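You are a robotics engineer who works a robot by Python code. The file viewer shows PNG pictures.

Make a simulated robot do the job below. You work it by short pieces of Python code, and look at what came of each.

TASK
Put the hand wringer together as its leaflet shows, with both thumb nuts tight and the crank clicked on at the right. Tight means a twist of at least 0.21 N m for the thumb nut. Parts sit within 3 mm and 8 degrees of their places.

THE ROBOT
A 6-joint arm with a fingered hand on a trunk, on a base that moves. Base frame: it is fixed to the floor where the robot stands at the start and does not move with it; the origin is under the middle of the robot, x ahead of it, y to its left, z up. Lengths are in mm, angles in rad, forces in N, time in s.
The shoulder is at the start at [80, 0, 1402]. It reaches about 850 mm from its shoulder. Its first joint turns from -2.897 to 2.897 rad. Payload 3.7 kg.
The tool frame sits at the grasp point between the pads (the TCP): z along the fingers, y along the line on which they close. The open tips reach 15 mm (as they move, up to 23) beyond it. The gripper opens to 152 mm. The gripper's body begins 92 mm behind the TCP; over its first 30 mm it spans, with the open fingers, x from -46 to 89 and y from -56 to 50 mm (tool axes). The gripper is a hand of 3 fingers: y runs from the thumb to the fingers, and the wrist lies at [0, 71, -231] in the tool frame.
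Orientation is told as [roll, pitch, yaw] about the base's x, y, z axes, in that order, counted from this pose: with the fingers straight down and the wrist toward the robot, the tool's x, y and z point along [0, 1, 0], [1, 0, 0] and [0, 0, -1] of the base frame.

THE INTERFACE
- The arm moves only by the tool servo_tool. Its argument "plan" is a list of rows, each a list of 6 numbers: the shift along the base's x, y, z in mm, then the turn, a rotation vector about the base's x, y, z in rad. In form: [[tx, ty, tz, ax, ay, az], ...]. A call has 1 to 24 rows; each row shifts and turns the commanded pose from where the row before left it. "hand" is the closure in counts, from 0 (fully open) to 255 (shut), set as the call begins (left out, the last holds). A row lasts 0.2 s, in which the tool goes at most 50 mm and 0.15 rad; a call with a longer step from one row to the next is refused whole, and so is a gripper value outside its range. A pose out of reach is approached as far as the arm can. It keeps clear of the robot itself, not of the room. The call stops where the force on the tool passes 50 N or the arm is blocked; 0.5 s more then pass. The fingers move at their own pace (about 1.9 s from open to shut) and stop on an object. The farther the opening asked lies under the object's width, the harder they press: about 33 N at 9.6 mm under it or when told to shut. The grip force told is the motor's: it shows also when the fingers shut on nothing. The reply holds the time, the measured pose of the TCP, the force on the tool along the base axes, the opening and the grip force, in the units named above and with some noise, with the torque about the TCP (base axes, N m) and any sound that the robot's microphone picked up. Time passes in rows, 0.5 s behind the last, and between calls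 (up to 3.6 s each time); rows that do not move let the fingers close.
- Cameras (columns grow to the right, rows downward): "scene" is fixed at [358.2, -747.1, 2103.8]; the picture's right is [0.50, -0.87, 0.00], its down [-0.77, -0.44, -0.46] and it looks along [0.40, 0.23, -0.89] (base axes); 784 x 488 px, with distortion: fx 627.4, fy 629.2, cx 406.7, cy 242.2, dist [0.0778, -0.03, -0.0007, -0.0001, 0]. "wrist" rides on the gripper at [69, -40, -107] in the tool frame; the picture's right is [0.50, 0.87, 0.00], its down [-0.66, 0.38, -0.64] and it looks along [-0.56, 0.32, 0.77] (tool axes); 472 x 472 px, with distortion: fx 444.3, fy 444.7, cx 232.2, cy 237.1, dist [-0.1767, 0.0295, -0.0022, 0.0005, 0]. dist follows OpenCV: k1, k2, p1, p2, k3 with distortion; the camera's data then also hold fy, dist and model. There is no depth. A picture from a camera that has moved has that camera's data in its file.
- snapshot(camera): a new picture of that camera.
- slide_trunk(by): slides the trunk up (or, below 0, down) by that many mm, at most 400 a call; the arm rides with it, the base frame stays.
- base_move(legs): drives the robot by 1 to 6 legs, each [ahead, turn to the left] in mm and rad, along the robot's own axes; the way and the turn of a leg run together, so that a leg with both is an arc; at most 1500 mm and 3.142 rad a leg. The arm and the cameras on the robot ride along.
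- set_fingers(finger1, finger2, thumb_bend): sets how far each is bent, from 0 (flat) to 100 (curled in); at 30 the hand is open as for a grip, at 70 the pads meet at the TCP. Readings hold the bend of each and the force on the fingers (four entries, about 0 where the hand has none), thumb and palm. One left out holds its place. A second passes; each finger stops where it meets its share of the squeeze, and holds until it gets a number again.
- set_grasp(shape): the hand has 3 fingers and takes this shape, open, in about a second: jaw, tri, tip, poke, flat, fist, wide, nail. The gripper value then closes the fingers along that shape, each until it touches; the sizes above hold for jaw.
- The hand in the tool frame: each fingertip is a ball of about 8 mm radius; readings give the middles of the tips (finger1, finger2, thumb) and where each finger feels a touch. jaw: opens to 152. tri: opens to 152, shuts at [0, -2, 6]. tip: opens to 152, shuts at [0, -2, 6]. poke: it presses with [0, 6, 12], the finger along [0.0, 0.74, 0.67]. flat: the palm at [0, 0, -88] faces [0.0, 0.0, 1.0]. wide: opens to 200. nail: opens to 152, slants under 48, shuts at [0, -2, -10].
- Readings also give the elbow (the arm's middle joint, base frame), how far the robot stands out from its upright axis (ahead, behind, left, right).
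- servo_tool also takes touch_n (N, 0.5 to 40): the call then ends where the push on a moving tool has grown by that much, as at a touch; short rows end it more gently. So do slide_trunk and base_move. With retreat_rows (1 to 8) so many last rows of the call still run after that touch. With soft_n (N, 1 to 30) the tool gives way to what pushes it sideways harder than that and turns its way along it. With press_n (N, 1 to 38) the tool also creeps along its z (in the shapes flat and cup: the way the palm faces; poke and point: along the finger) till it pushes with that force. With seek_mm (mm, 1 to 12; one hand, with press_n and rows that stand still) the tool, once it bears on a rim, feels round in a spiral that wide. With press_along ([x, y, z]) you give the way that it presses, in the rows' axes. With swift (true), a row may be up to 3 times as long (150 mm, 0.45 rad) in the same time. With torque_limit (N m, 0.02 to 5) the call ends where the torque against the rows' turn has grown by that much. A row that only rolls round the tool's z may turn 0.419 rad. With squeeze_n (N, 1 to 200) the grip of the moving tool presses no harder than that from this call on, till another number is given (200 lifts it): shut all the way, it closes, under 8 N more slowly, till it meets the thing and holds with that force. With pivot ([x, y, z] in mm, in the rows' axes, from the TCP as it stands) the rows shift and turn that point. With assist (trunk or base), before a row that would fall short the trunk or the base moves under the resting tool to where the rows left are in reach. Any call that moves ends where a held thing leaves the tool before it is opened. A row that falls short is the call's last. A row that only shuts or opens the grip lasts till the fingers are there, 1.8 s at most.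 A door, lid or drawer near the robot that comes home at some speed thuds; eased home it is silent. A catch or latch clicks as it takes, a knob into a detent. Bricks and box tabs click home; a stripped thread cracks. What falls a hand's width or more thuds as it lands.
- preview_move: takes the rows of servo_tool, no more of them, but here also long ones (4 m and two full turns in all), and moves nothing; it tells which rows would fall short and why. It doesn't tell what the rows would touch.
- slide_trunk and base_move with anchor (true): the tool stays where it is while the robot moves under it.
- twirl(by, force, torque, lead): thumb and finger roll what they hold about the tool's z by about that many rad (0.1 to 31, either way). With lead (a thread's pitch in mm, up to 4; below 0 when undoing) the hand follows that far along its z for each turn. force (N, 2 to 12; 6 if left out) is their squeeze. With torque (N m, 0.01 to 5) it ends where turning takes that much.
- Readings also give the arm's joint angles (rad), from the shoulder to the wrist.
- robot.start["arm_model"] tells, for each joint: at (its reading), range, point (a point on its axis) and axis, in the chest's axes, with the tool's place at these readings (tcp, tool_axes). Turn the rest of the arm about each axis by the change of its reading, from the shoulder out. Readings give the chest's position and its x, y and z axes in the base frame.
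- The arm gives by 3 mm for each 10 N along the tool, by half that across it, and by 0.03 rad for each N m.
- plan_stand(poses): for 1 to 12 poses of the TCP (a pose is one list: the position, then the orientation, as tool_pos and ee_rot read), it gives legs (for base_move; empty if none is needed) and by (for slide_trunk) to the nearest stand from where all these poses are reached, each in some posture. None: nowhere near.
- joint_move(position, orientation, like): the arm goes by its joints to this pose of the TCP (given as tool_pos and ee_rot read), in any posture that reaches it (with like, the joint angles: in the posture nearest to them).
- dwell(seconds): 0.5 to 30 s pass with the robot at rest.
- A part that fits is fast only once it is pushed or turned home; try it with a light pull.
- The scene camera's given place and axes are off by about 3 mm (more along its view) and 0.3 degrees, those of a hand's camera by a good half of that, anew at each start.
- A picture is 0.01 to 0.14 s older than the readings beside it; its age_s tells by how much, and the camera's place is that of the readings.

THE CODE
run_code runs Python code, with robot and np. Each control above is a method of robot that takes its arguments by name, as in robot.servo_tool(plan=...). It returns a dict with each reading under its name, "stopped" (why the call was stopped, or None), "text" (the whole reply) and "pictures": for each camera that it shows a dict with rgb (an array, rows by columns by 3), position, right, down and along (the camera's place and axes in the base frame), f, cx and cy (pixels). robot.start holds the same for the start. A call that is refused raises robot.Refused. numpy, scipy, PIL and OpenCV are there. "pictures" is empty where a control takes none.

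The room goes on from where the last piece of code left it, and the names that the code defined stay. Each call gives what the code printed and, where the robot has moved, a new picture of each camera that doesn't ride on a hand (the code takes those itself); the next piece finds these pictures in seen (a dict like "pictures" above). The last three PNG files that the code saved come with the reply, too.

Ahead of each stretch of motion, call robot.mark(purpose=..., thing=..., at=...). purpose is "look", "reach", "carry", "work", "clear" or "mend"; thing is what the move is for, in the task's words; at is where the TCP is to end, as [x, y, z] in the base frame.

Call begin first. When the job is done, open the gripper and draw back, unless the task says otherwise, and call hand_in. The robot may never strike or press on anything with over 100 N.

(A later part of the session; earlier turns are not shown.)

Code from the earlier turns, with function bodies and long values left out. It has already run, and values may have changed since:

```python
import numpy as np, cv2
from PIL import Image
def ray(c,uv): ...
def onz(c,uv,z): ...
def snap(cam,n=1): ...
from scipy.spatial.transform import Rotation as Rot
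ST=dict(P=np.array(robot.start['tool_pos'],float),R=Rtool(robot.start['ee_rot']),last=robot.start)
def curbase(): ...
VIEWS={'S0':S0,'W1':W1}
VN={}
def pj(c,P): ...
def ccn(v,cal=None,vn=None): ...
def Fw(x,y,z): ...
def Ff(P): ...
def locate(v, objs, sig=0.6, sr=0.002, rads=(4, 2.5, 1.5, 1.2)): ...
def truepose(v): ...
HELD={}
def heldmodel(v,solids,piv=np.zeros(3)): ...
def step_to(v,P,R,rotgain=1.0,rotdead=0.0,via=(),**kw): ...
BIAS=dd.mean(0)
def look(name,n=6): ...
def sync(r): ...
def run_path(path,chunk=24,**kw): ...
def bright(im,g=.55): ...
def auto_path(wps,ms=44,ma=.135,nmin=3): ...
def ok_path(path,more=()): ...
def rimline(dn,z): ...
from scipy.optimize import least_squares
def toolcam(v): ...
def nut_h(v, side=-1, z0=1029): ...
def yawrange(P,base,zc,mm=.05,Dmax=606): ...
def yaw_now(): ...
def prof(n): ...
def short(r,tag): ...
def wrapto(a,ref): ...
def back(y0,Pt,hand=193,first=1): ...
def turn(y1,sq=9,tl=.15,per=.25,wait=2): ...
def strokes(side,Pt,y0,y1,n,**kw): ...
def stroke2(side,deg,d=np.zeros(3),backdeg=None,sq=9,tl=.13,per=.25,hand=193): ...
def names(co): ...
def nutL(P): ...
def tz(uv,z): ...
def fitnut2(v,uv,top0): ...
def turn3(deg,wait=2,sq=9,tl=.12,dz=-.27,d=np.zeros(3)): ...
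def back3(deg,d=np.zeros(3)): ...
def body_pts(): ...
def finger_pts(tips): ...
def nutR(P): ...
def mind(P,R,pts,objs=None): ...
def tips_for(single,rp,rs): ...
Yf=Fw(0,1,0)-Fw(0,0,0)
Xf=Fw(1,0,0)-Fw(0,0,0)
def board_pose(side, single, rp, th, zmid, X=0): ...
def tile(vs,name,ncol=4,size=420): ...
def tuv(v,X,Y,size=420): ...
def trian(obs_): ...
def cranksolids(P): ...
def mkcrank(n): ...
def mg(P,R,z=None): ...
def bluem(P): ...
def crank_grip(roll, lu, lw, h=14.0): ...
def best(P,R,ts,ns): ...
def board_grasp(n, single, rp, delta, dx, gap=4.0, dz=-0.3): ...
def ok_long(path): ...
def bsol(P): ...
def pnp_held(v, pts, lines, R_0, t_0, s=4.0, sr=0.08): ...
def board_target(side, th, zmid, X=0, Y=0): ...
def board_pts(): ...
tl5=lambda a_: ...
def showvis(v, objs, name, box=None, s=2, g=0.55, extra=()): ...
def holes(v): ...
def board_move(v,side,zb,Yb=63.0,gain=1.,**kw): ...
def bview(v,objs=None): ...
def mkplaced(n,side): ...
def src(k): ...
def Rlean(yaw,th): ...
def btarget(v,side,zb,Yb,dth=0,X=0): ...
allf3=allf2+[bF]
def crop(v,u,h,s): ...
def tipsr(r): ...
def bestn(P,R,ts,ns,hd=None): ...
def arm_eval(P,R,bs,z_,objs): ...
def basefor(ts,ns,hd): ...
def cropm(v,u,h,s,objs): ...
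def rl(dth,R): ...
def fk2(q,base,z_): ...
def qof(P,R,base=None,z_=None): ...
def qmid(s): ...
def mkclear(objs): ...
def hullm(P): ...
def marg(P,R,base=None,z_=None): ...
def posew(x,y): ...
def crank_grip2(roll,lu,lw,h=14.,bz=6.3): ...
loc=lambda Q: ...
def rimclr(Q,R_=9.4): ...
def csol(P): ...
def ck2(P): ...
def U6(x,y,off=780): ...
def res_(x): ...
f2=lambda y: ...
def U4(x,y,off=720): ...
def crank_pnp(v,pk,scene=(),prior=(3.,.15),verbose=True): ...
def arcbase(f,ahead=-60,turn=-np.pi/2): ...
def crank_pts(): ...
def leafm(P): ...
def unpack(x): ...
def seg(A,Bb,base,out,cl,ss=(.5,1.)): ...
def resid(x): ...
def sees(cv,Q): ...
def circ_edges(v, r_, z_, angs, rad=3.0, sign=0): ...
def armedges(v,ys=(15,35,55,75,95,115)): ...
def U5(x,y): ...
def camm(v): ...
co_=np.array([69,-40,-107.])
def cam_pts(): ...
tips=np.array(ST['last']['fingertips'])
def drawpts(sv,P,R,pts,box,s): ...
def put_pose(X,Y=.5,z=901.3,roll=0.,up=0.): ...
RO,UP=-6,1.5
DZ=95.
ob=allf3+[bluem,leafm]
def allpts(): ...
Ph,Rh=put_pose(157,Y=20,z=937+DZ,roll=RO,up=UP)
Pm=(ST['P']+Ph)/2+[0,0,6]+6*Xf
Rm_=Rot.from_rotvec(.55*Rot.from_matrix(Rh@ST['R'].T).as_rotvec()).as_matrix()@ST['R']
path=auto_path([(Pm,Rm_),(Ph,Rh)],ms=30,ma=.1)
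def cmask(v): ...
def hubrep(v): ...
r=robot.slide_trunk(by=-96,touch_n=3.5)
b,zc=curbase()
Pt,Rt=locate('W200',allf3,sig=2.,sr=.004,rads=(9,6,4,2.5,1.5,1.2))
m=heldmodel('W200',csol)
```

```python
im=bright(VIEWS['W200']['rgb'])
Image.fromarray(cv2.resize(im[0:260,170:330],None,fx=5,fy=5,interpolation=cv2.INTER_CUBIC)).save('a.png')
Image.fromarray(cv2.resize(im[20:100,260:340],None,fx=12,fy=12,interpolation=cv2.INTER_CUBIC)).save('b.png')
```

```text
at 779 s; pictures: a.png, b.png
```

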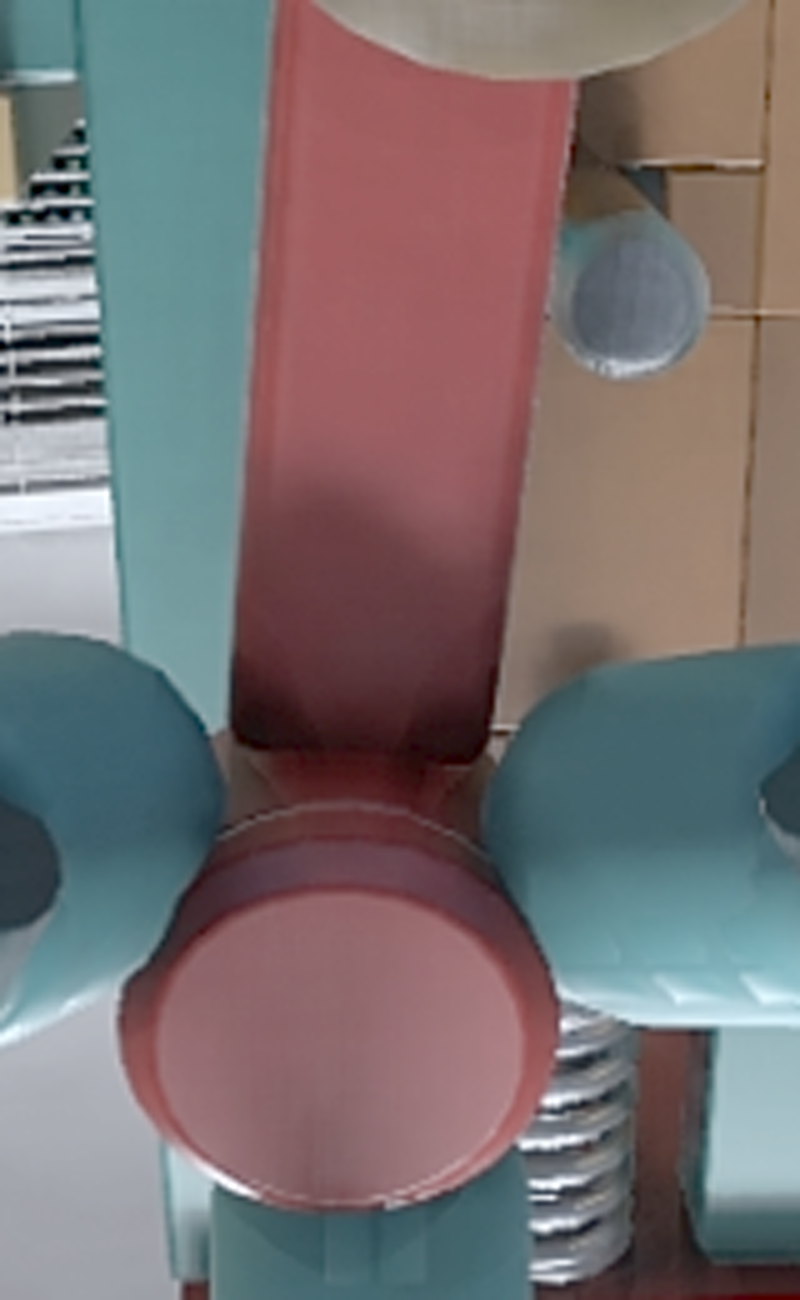

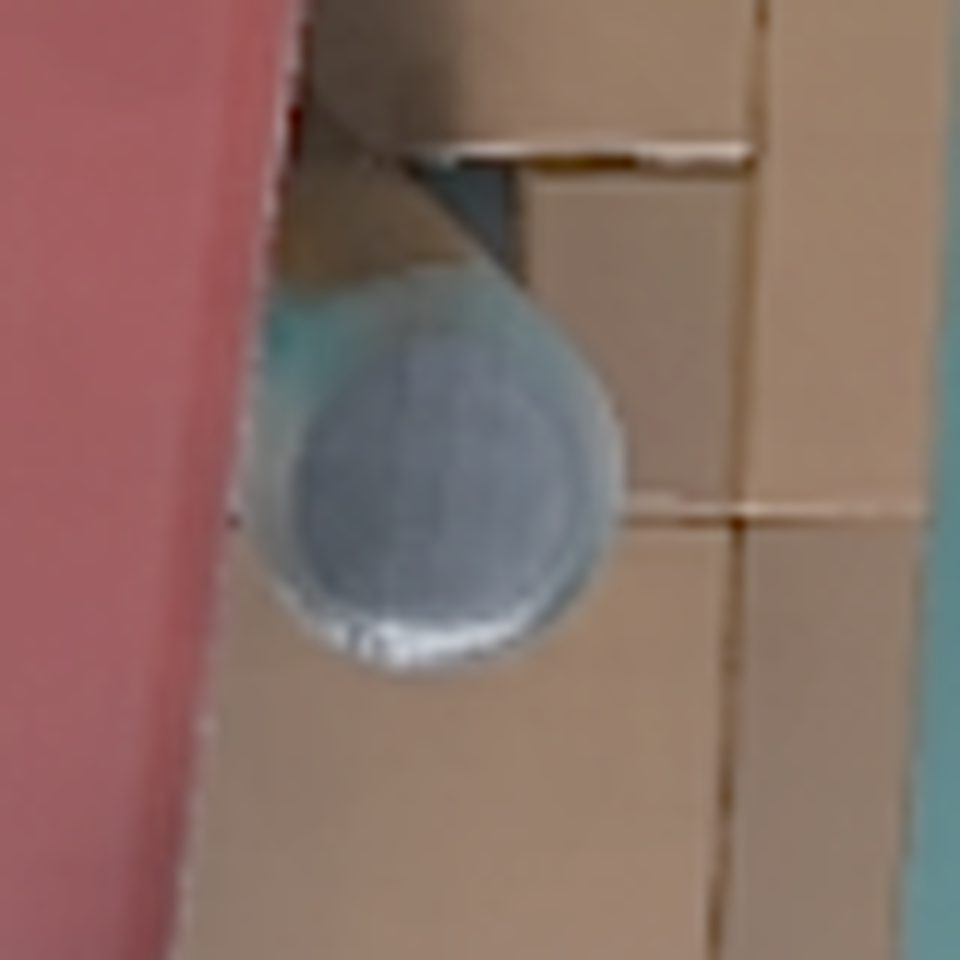

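```python
pk200=dict(top=[U5(*p) for p in [(157,1045),(524,1045),(342,892),(342,1198)]],out=[U5(*p) for p in [(118,1025),(559,1030),(345,838),(342,1212)]],seam=[U5(347,803)],end=[U5(360,754)],handle=[U5(*p) for p in [(310,2),(400,55),(530,80),(650,56),(745,2)]])
ARAD=3; print(crank_pnp('W200',{k:pk200[k] for k in pk200 if k!='handle'}).round(1)); hubrep('W200')
print(crank_pnp('W200',pk200).round(1)); hubrep('W200')
c=ccn('W200')
def onX(c,uv,X):
    d=ray(c,[uv])[0]; O=Ff(c['position']); df=np.array([d@Xf,d@Yf,d[2]]); return O+df*(X-O[0])/df[0]
U12=lambda x,y:(260+(x+.5)/12-.5,20+(y+.5)/12-.5)
print('cam',Ff(c['position']).round(1))
print('tip face centre',onX(c,U12(440,483),147.2).round(2),'outer centre',onX(c,U12(428,470),146.2).round(2),'r',np.linalg.norm(onX(c,U12(428,470),146.2)-onX(c,U12(626,470),146.2)).round(2))
for up in (0,1.5,3):
  for ro in (-6,-10):
    o=''
    for X_ in (150,141,134):
        Pp,Rp=put_pose(X_,roll=ro,up=up); o+=' | X%d cam %.0f body %.0f fing %.0f'%(X_,mind(Pp,Rp,cam_pts(),[bluem])[0],mind(Pp,Rp,body_pts()[:-4],[bluem])[0],mind(Pp,Rp,finger_pts(tips),[bluem])[0])
    print(up,ro,o,'camz %.0f'%(Pp+Rp@co_)[2])
m=heldmodel('W200',csol); showvis('W200',[m],'a.png',box=(150,0,330,260),s=4);  showvis('S15',[m]+allf3,'b.png',box=(440,240,520,310),s=14,g=.6)
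```

```text
W200 cost 10.3 t [-3.19 -0.37 15.36] turn since pick (crank axes, deg) [ 3.2 -7.7 -1.8] sd [0.19 0.13 0.31] [0.6 0.5 0.2]
[-1.  -0.7 -1.7 -1.3  1.3  0.7  0.9  1.4 -0.2  0.8  0.2 -0.9 -0.4 -1.   0.1 -0.6 -0.7  1.1  1.3  0.2 -0.2  1.5 -0.1  0.1  0.2  0.2  0.2  0.1]
W200 hub face [155.24  21.23 936.88] axis yaw -0.5 pitch 4.0 roll -7.1 | kin-vis [ 2.2 -1.3 -1.4]
W200 cost 15.1 t [-3.15 -0.1  15.16] turn since pick (crank axes, deg) [ 2.1 -6.9 -1.7] sd [0.18 0.12 0.28] [0.4 0.3 0.1]
[-1.6 -0.5 -2.7 -1.9  0.9  0.7 -0.1  0.4 -0.7  0.6  0.3 -0.9  0.  -0.6  0.7 -1.4 -1.2  0.9  1.5  0.4  0.4  1.5  0.1 -0.3 -0.7 -1.  -1.   0.   0.  -0.1 -0.1 -0.  -0. ]
W200 hub face [155.43  20.99 937.02] axis yaw 0.4 pitch 3.1 roll -7.0 | kin-vis [ 2.2 -1.3 -1.4]
cam [290.   20.5 874.2]
tip face centre [147.2    1.06 900.72] outer centre [146.2    1.24 900.56] r 5.22
0 -6  | X150 cam 0 body 24 fing 6 | X141 cam 0 body 16 fing 7 | X134 cam 0 body 9 fing 9 camz 829
0 -10  | X150 cam 0 body 24 fing 4 | X141 cam 0 body 16 fing 5 | X134 cam 0 body 9 fing 6 camz 829
1.5 -6  | X150 cam 3 body 26 fing 8 | X141 cam 3 body 18 fing 9 | X134 cam 3 body 12 fing 11 camz 832
1.5 -10  | X150 cam 3 body 26 fing 5 | X141 cam 3 body 18 fing 7 | X134 cam 3 body 12 fing 8 camz 833
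3 -6  | X150 cam 6 body 28 fing 10 | X141 cam 6 body 20 fing 11 | X134 cam 6 body 14 fing 13 camz 836
3 -10  | X150 cam 7 body 28 fing 7 | X141 cam 7 body 20 fing 9 | X134 cam 7 body 14 fing 11 camz 836
at 779 s; pictures: a.png, b.png
```

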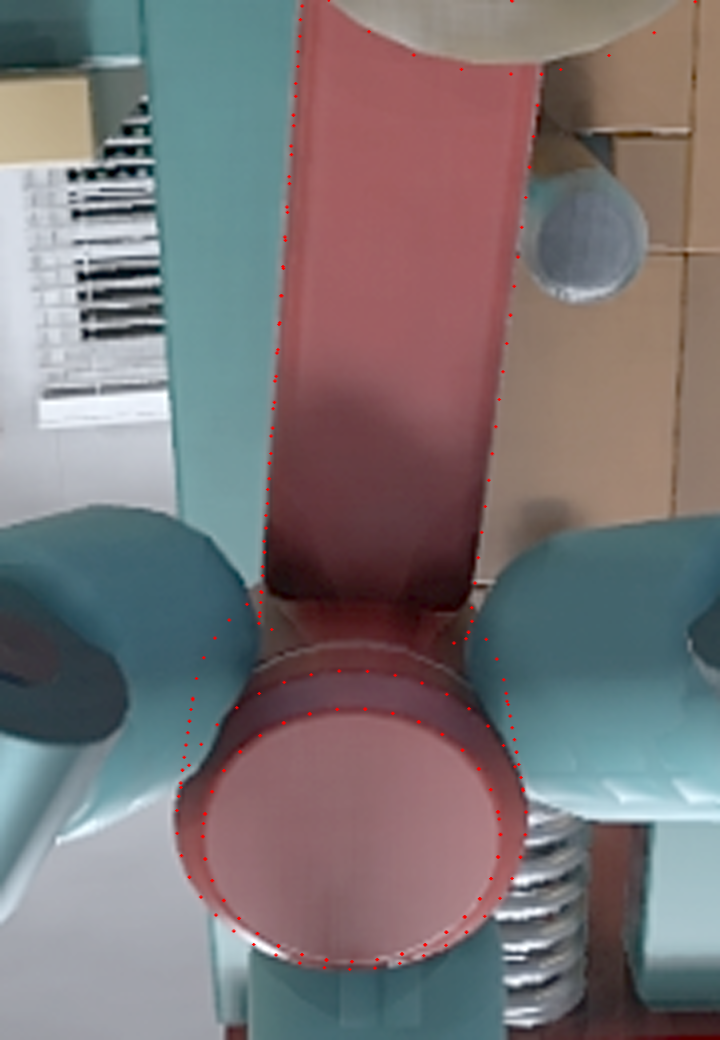

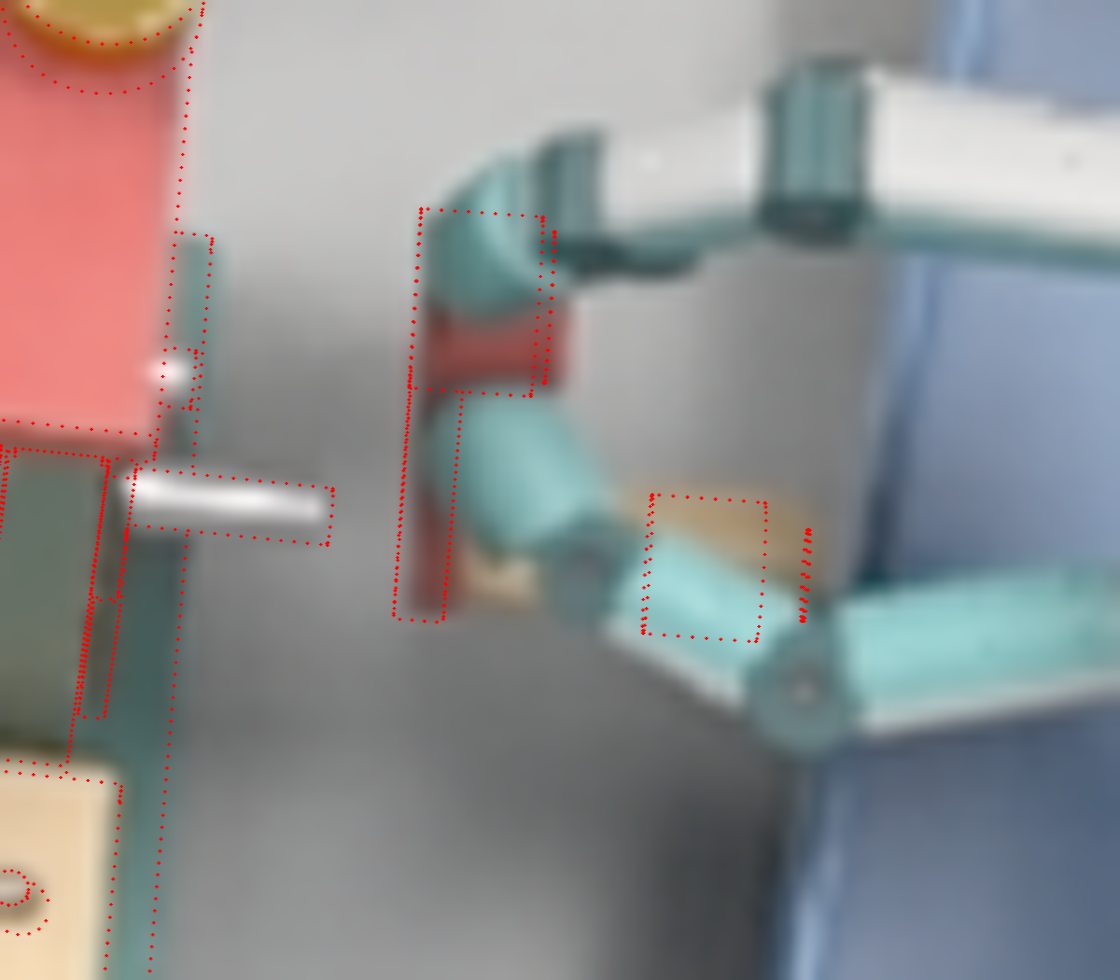

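```python
SY,SZ,XOFF=1.1,901.35,2.3
P1,R1=put_pose(153.5-XOFF,Y=SY+6,z=SZ+16,roll=-7,up=2.6); P2,R2=put_pose(151.3-XOFF,Y=SY,z=SZ,roll=-7,up=2.2)
print(marg(P2,R2))
robot.mark(purpose='carry',thing='crank',at=P2.round().tolist())
raw0=np.array(ST['last']['tool_pos']); Pv0=truepose('W200')[0]
r=step_to('W200',P2,R2,via=[(P1,R1)],step=6,touch_n=3.5,extra=2); short(r,'line'); print(r.get('mean force'))
FM=np.c_[Xf,Yf,[0,0,1]]
print('moved (kin)',((np.array(r['tool_pos'])-raw0)@FM).round(2),'asked',((P2-Pv0)@FM).round(2))
look('W201',8); VN['W201']=VN['W200'].copy(); hubrep('W201')
m=heldmodel('W201',csol); showvis('W201',allf3+[m,bluem],'a.png',s=2)
VIEWS['S16']=snap('scene',10); showvis('S16',[m]+allf3,'b.png',box=(440,240,520,310),s=14,g=.6)
```

```text
0.38438357033590753
stopped: None | clock=781.5 tool_pos=[888.1, -603.8, 899.9] ee_rot=[-1.435, -0.554, -2.806] ft_force=[-0.1, 0.9, -0.5] ft_torque=[0.02, -0.01, 0.02] finger_gap=29.6 gripper_force=14.9 bend=[67.0, 66.0, 62.0] finger forces=[6.7, 11.0, 0.1, 0.0, 13.1, 0.0] fingertips=[[13.6, 8.2, 3.7], [-14.7, 8.8, 3.8], [0.4, -20.3, 3.6]] joint angles=[-1.087, 0.445, 0.0, 1.26, 1.129, -1.576, -2.623]
    mean force : [-0.38, -0.16, -1.12]
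    touch : [[10.3, 5.1, 2.7], [-10.4, 4.1, 4.4], [0.1, -15.2, 3.6]]
    joints allow a turn about the tool's z of : [0.873, -0.349]
    chest [461.1, -678.2, 1256.7] elbow [661.2, -782.8, 964.1] base [461.5, -679.0, -1.267]
    meas-cmd [-0.5 -1.5 -0.7] [ 0.005 -0.004  0.001]
line t782 P [165.6  -1.7 899.9] yaw-180 F [-0.1, 0.9, -0.5] T [0.02, -0.01, 0.02] gap 29.6 ff [6.7, 11.0, 13.1]  
[-0.38, -0.16, -1.12]
moved (kin) [ -6.52 -18.97 -35.2 ] asked [ -6.46 -20.01 -35.9 ]
W201 hub face [148.42   0.86 902.04] axis yaw -0.1 pitch 2.0 roll -7.2 | kin-vis [ 2.7  0.  -1.3]
at 781 s; pictures: scene, a.png, b.png
```

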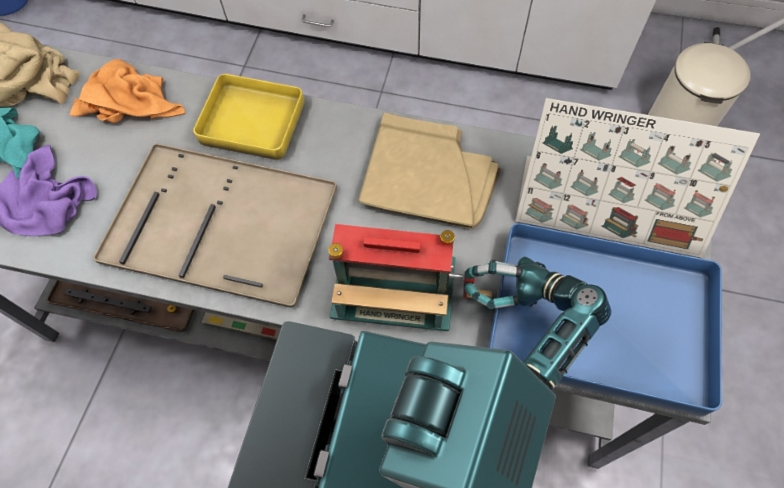

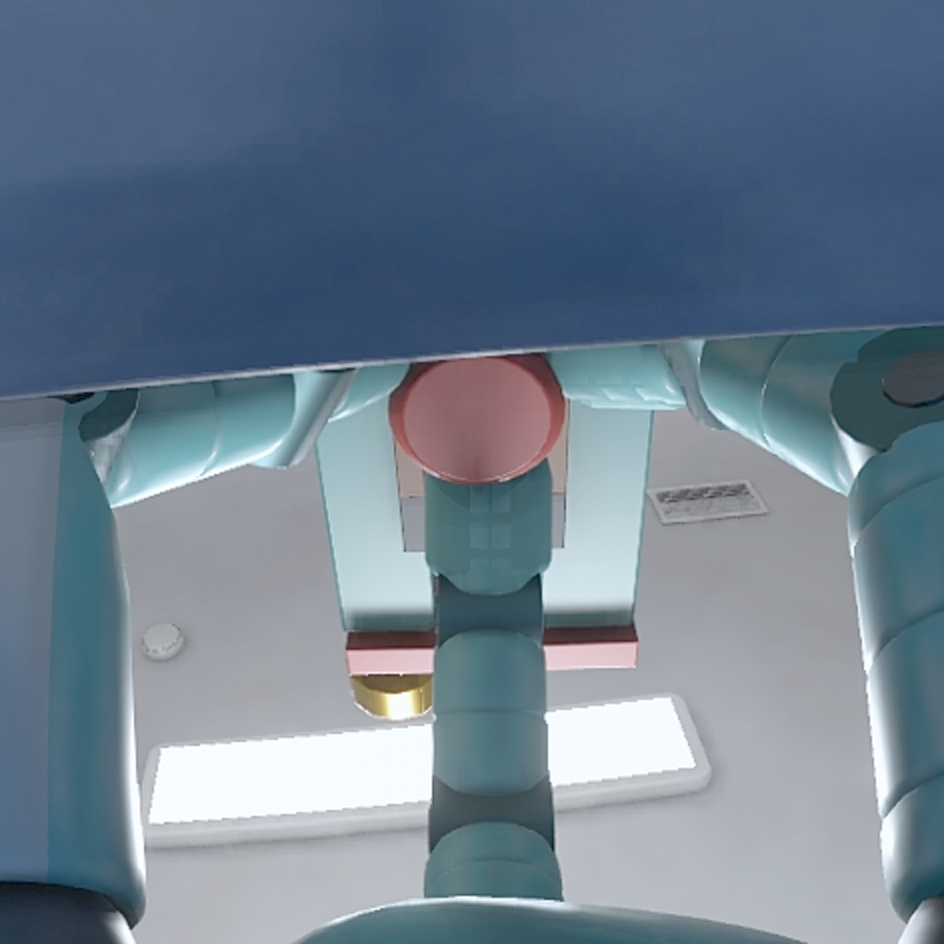

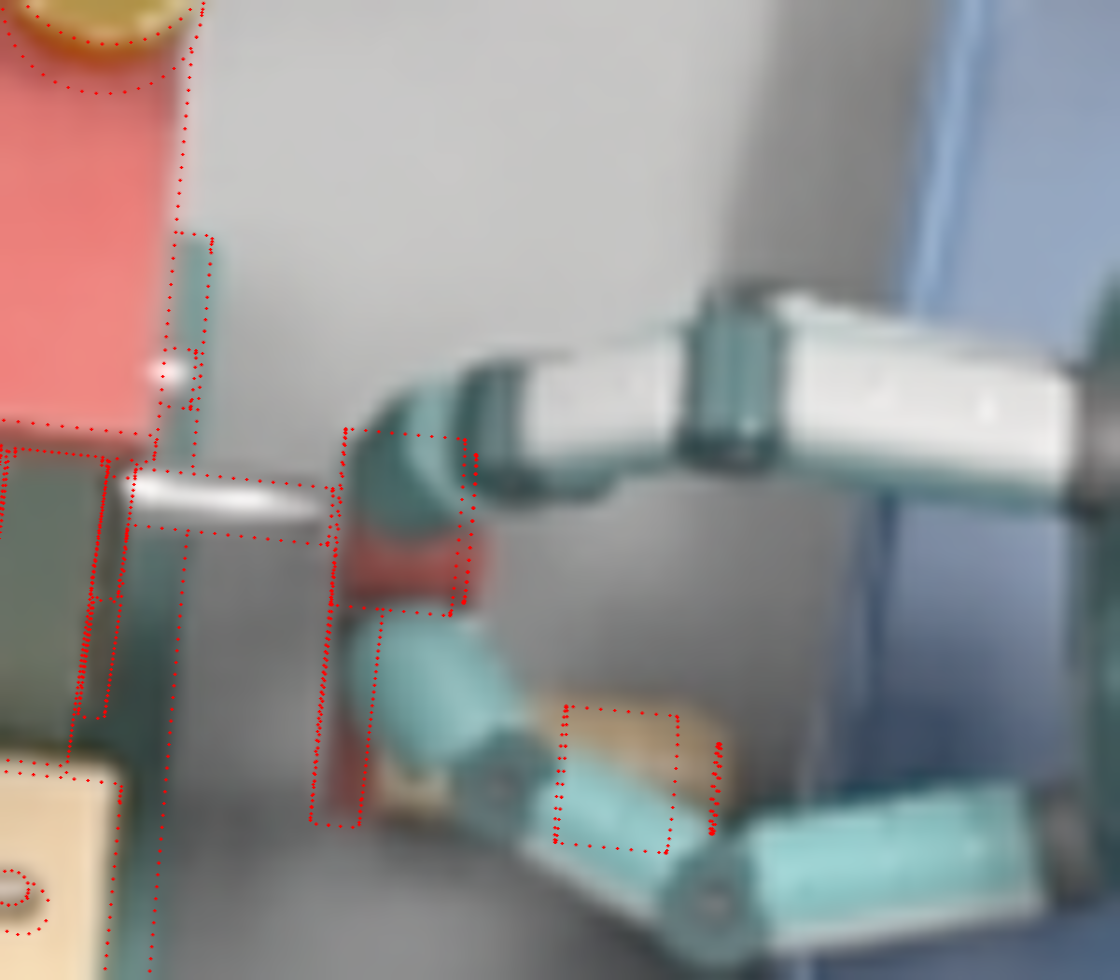

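```python
def relrot(v0,v1,boxes):
    g0=cv2.cvtColor(VIEWS[v0]['rgb'],cv2.COLOR_RGB2GRAY); g1=cv2.cvtColor(VIEWS[v1]['rgb'],cv2.COLOR_RGB2GRAY); mk=np.zeros_like(g0)
    for x0,y0,x1,y1 in boxes: mk[y0:y1,x0:x1]=1
    p0=cv2.goodFeaturesToTrack(g0,30,.02,5,mask=mk); p1,st,er=cv2.calcOpticalFlowPyrLK(g0,g1,p0,None,winSize=(11,11),maxLevel=2)
    print(np.c_[p0[:,0],(p1-p0)[:,0]].round(2).tolist())
    d0=ray(ccn(v0),p0[:,0]); d1=ray(ccn(v1),p1[:,0]); d0/=np.linalg.norm(d0,axis=1)[:,None]; d1/=np.linalg.norm(d1,axis=1)[:,None]
    so=least_squares(lambda x:(d1@Rot.from_rotvec(x).as_matrix().T-d0).ravel()*444,np.zeros(3),loss='cauchy',f_scale=.3); print('extra rot',so.x.round(4),'res',np.median(np.abs(so.fun)).round(2)); return so.x
x=relrot('W200','W201',[(72,308,95,335),(70,365,85,418),(325,342,362,398),(366,240,385,262)])
VN['W201'][3:]=(Rot.from_rotvec(x)*Rot.from_rotvec(VN['W201'][3:])).as_rotvec(); hubrep('W201')
def corners(v,box,s=12): return cv2.resize(bright(VIEWS[v]['rgb'])[box[1]:box[3],box[0]:box[2]],None,fx=s,fy=s,interpolation=cv2.INTER_CUBIC)
A_=showvis('W200',allf3,None,box=(190,195,380,315),s=8); B_=showvis('W201',allf3,None,box=(150,240,340,365),s=8)
Image.fromarray(A_).save('a.png'); Image.fromarray(B_).save('b.png')
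```

```text
[[74.0, 412.0, 0.3100000023841858, -2.200000047683716], [349.0, 383.0, -2.609999895095825, -0.6600000262260437], [80.0, 376.0, 0.8799999952316284, -2.2300000190734863], [336.0, 350.0, -1.7899999618530273, -0.8700000047683716], [371.0, 244.0, 114.30999755859375, -141.0], [341.0, 385.0, -1.7599999904632568, -0.7699999809265137], [76.0, 392.0, 0.14000000059604645, 3.390000104904175], [88.0, 319.0, 1.059999942779541, -2.369999885559082], [374.0, 248.0, 114.05999755859375, -174.08999633789062], [74.0, 403.0, 0.20999999344348907, 3.4200000762939453], [78.0, 381.0, 1.0199999809265137, -2.0199999809265137], [74.0, 326.0, 2.0899999141693115, -1.6299999952316284], [334.0, 386.0, -2.6700000762939453, -0.7099999785423279], [80.0, 413.0, 2.380000114440918, -2.309999942779541], [327.0, 387.0, -2.690000057220459, -0.6800000071525574], [77.0, 386.0, 0.7699999809265137, -0.3400000035762787], [330.0, 349.0, -2.5799999237060547, -0.8600000143051147], [383.0, 256.0, -0.12999999523162842, -1.8600000143051147], [75.0, 397.0, 0.15000000596046448, 3.319999933242798], [83.0, 325.0, 1.2799999713897705, -2.069999933242798], [366.0, 250.0, -104.2699966430664, 14.649999618530273], [85.0, 315.0, 0.75, -2.6500000953674316], [345.0, 370.0, -5.960000038146973, -10.579999923706055], [340.0, 356.0, -1.7200000286102295, -0.46000000834465027], [347.0, 376.0, -4.21999979019165, -5.570000171661377], [368.0, 260.0, -43.54999923706055, 63.939998626708984], [341.0, 361.0, -0.800000011920929, 2.259999990463257]]
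extra rot [-0.0117 -0.0134  0.0104] res 0.68
W201 hub face [147.31  -1.02 899.97] axis yaw 0.5 pitch 3.0 roll -6.7 | kin-vis [3.8 1.7 0.5]
at 781 s; pictures: a.png, b.png
```

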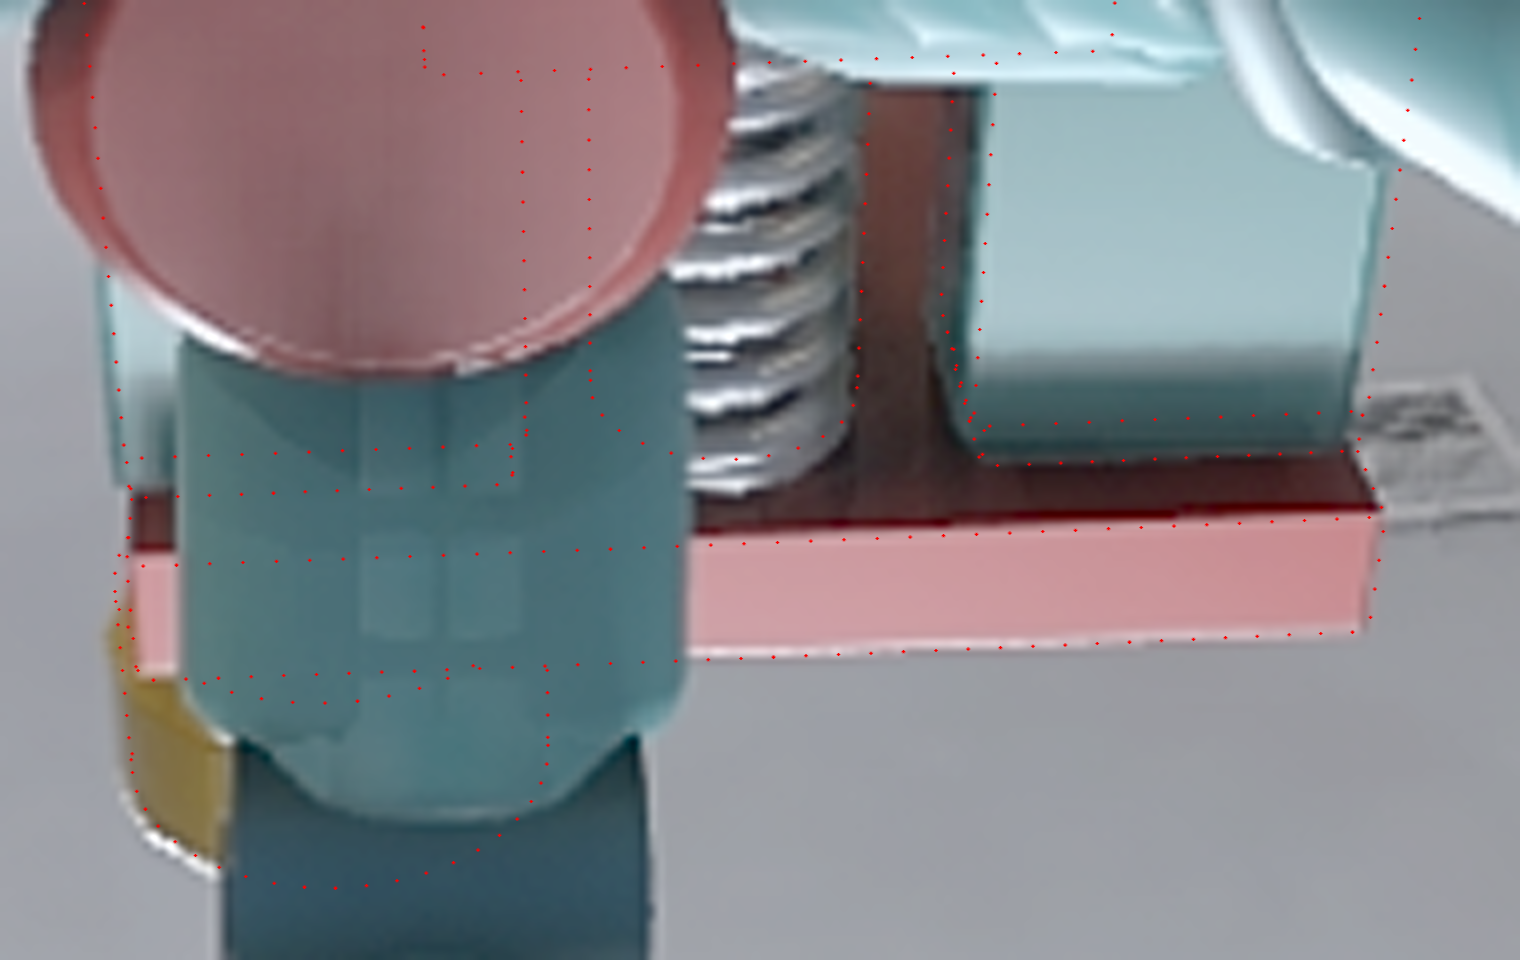

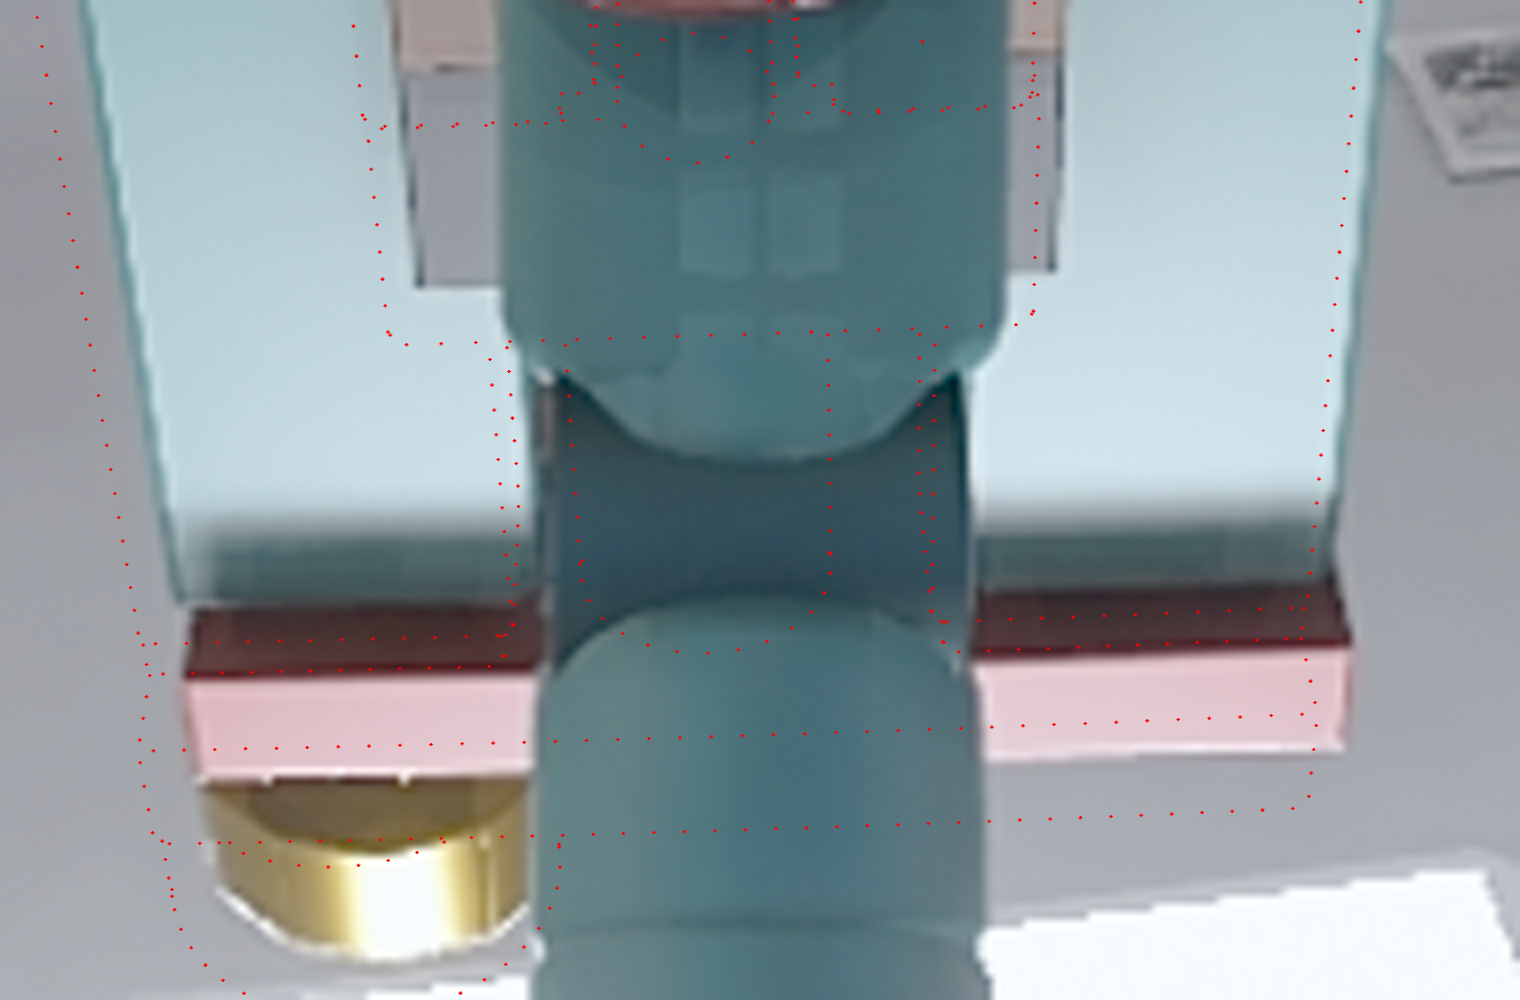

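```python
VN['W201']=VN['W200'].copy()
Ua=lambda x,y:(190+(x+.5)/8-.5,195+(y+.5)/8-.5); Ub=lambda x,y:(150+(x+.5)/8-.5,240+(y+.5)/8-.5)
pa=[(131,552),(139,682),(1381,510),(1365,632),(117,488),(1346,447)]; pb=[(185,680),(200,782),(1352,645),(1344,750),(179,605),(1335,572)]
c0=ccn('W200'); Qs=[]
for p,z_ in zip(pa,(998.6,1007.8,998.6,1007.8,998.6,998.6)):
    Qs.append(onz(c0,[Ua(*p)],z_)[0])
Qs=np.array(Qs); print([Ff(q).round(1).tolist() for q in Qs])
def relloc(v,Qs,uv,base,sig=.8,sr=.003):
    f=lambda x:np.r_[((pj(ccn(v,None,{v:base+x}),Qs)-uv)/.35).ravel(),x[:3]/sig,x[3:]/sr]
    so=least_squares(f,np.zeros(6),x_scale=[1,1,1,.003,.003,.003]); VN[v]=base+so.x; print('shift',(so.x[:3]@FM).round(2),so.x[3:].round(4),'res',(so.fun[:-6]*.35).round(2))
relloc('W201',Qs,np.array([Ub(*p) for p in pb]),VN['W200'].copy()); hubrep('W201')
print('target',SY,SZ)
```

```text
[[117.5, 37.6, 998.6], [118.4, 37.7, 1007.8], [118.2, -37.7, 998.6], [118.3, -37.8, 1007.8], [110.8, 38.7, 998.6], [111.5, -37.1, 998.6]]
shift [-0.04 -0.12  0.11] [0.     0.001  0.0011] res [ 0.07 -0.45 -0.06  0.35  0.27  0.2   0.23 -0.34  0.03 -0.07 -0.52  0.31]
W201 hub face [148.4    0.66 902.2 ] axis yaw -0.0 pitch 2.0 roll -7.2 | kin-vis [ 2.8  0.2 -1.5]
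target 1.1 901.35
at 781 s; pictures: none, as the robot has not moved
```

```python
def fr(d): return [*map(float,FM@np.array(d,float)),0,0,0]
raw1=np.array(ST['last']['tool_pos'])
robot.mark(purpose='work',thing='crank',at=(ST['P']-17*Xf).round().tolist())
rows=[fr((-1,.4,-.8))]+[fr((-1.4,0,0))]*8
r=robot.servo_tool(plan=rows+[[0]*6]*2,touch_n=3.0); sync(r); short(r,'push')
def frep(r):
    F=np.array(r.get('mean force') or r['ft_force']); print('moved',((np.array(r['tool_pos'])-raw1)@FM).round(1),'F',(F@FM).round(1),'T',(np.array(r['ft_torque'])@FM).round(2),'tips',r['fingertips'],'touch',r.get('touch'),[l for l in r['text'].split('\n') if 'sound' in l.lower() or 'click' in l.lower()])
frep(r)
look('W202',8); VN['W202']=VN['W201'].copy(); hubrep('W202')
m=heldmodel('W202',csol); showvis('W202',allf3+[m],'a.png',box=(130,160,350,380),s=5)
VIEWS['S17']=snap('scene',10); showvis('S17',[m]+allf3,'b.png',box=(440,240,520,310),s=14,g=.6)
```

```text
push t783 P [161.9  -0.1 899.4] yaw-180 F [0.6, 0.1, -1.0] T [0.02, 0.01, -0.03] gap 30.2 ff [6.6, 11.5, 13.2] stopped in row 6: the force on the tool changed by as much as was asked; the commanded pose now lies on the row's line, as far along as the tool got 
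moved [-3.7  1.6 -0.5] F [ 0.1  0.6 -1. ] T [-0.    0.02 -0.03] tips [[13.3, 7.5, 3.5], [-14.3, 7.7, 2.6], [0.4, -20.3, 3.6]] touch [[10.9, 5.6, 1.9], [-10.7, 4.0, 4.0], [-0.5, -15.0, 3.1]] []
W202 hub face [144.61   2.8  901.22] axis yaw -0.1 pitch 1.9 roll -7.2 | kin-vis [ 2.9 -0.4 -1. ]
at 783 s; pictures: scene, a.png, b.png
```

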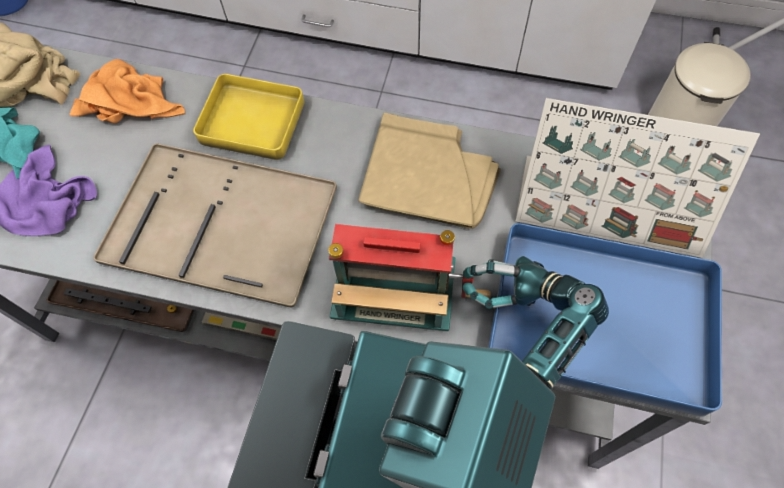

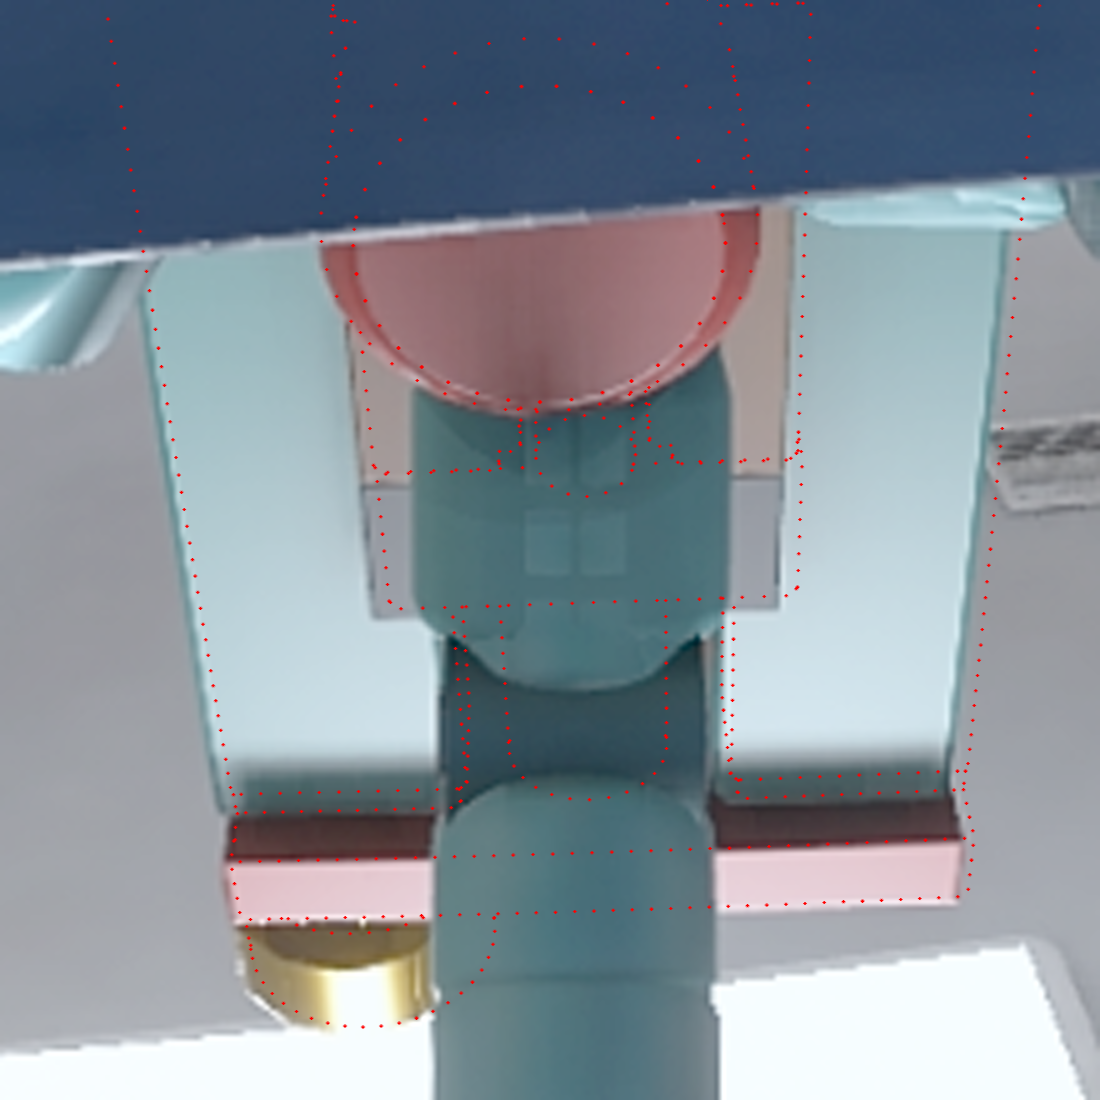

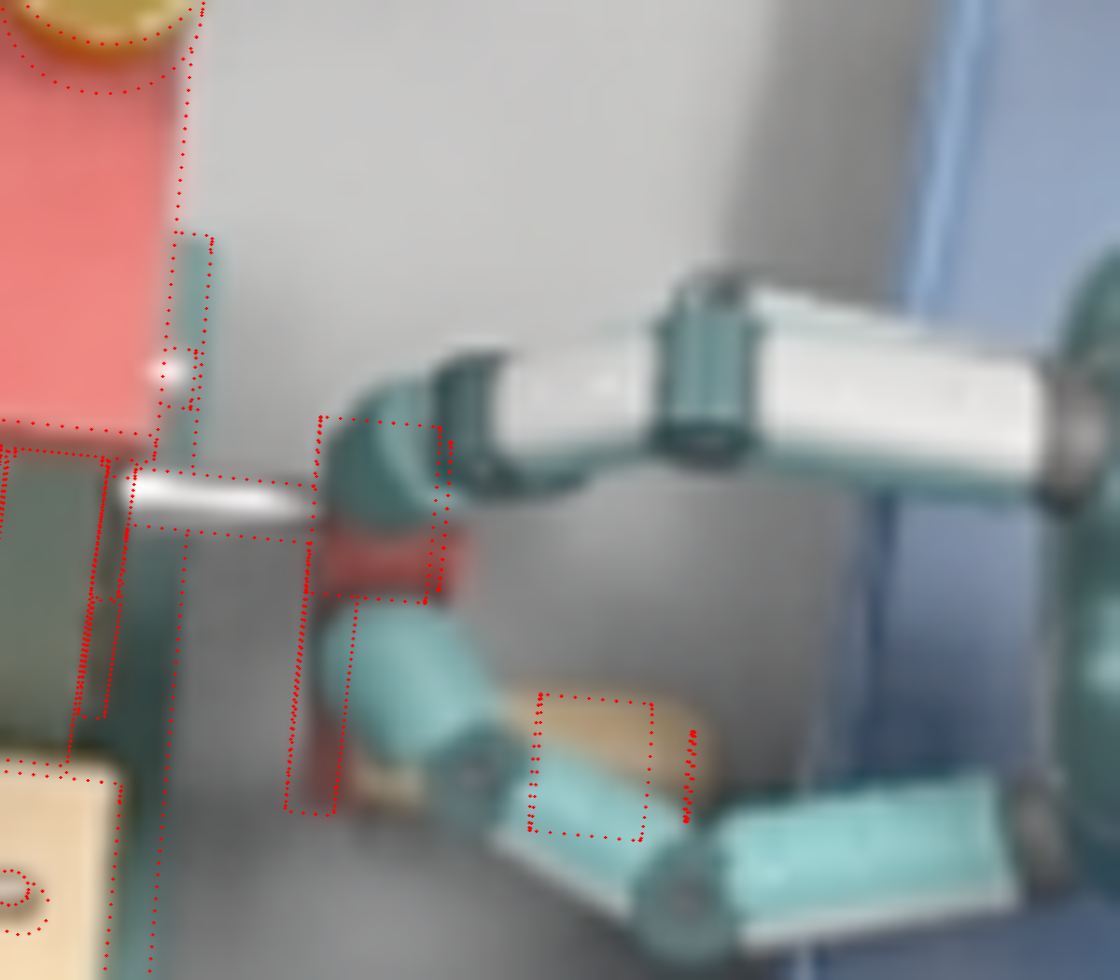

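```python
def track(v0,v1,uv0,guess,half=7,srch=14):
    out=[]
    up=lambda v,x,y,h:cv2.resize(cv2.getRectSubPix(VIEWS[v]['rgb'],(2*h+1,2*h+1),(float(x),float(y))).astype(np.float32),None,fx=8,fy=8,interpolation=cv2.INTER_CUBIC)
    for (x,y),(gx,gy) in zip(uv0,guess):
        T_=up(v0,x,y,half); I_=up(v1,gx,gy,half+srch); rs_=cv2.matchTemplate(I_,T_,cv2.TM_CCOEFF_NORMED); _,mx,_,lc=cv2.minMaxLoc(rs_); out.append((gx+lc[0]/8-srch,gy+lc[1]/8-srch))
    return np.array(out)
uv201=np.array([Ub(*p) for p in pb]+[Ub(418,288),Ub(1056,270)])
c1=ccn('W201'); Q1=np.array([Fw(*onX(c1,uv,X_)) for uv,X_ in zip(uv201,(118,118,118,118,111.5,111.5,116.8,116.8))])
def reloc(v):
    base=VN['W201'].copy(); VN[v]=base.copy(); g=pj(ccn(v),Q1); uv=track('W201',v,uv201,g,half=5,srch=6); relloc(v,Q1,uv,base); return hubrep(v)
reloc('W202')
```

```text
shift [-0.23 -0.45 -0.64] [ 0.     -0.0007  0.0016] res [ 0.03  0.12 -0.07 -0.05  0.    0.07  0.03  0.15  0.04  0.1   0.02  0.06  0.16 -0.23 -0.18 -0.25]
W202 hub face [144.37   2.1  900.55] axis yaw 0.0 pitch 1.9 roll -7.2 | kin-vis [ 3.1  0.3 -0.3]
at 783 s; pictures: none, as the robot has not moved
```

```python
rows=[fr((0,-1.0,.9)),fr((-.3,0,0))]+[fr((-1.2,0,0))]*8
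r=robot.servo_tool(plan=rows+[[0]*6]*2,touch_n=4.0); sync(r); short(r,'push'); frep(r)
look('W203',8); reloc('W203')
m=heldmodel('W203',csol); showvis('W203',allf3+[m],'a.png',box=(130,160,350,380),s=5)
VIEWS['S18']=snap('scene',10); showvis('S18',[m]+allf3,'b.png',box=(440,240,520,310),s=14,g=.6)
```

```text
push t785 P [160.4  -3.6 898.7] yaw-180 F [0.2, -2.9, -0.7] T [0.02, -0.02, 0.0] gap 30.1 ff [7.1, 11.3, 13.5] stopped in row 8: the force on the tool changed by as much as was asked; the commanded pose now lies on the row's line, as far along as the tool got 
moved [-5.2 -1.9 -1.2] F [ 2.7 -1.  -0.7] T [0.03 0.01 0.  ] tips [[13.3, 7.5, 3.5], [-14.3, 7.7, 2.6], [0.4, -20.3, 3.6]] touch [[10.2, 4.7, 2.5], [-10.8, 3.5, 4.3], [0.1, -14.6, 2.0]] []
shift [ 0.22 -0.22  0.07] [0.     0.0004 0.0006] res [ 0.17 -0.17 -0.31 -0.05 -0.05 -0.14 -0.03  0.11  0.05  0.09  0.08 -0.   -0.04  0.18  0.15 -0.  ]
W203 hub face [143.54   0.02 901.23] axis yaw -0.0 pitch 1.9 roll -7.2 | kin-vis [ 2.4 -1.1 -1.7]
at 785 s; pictures: scene, a.png, b.png
```

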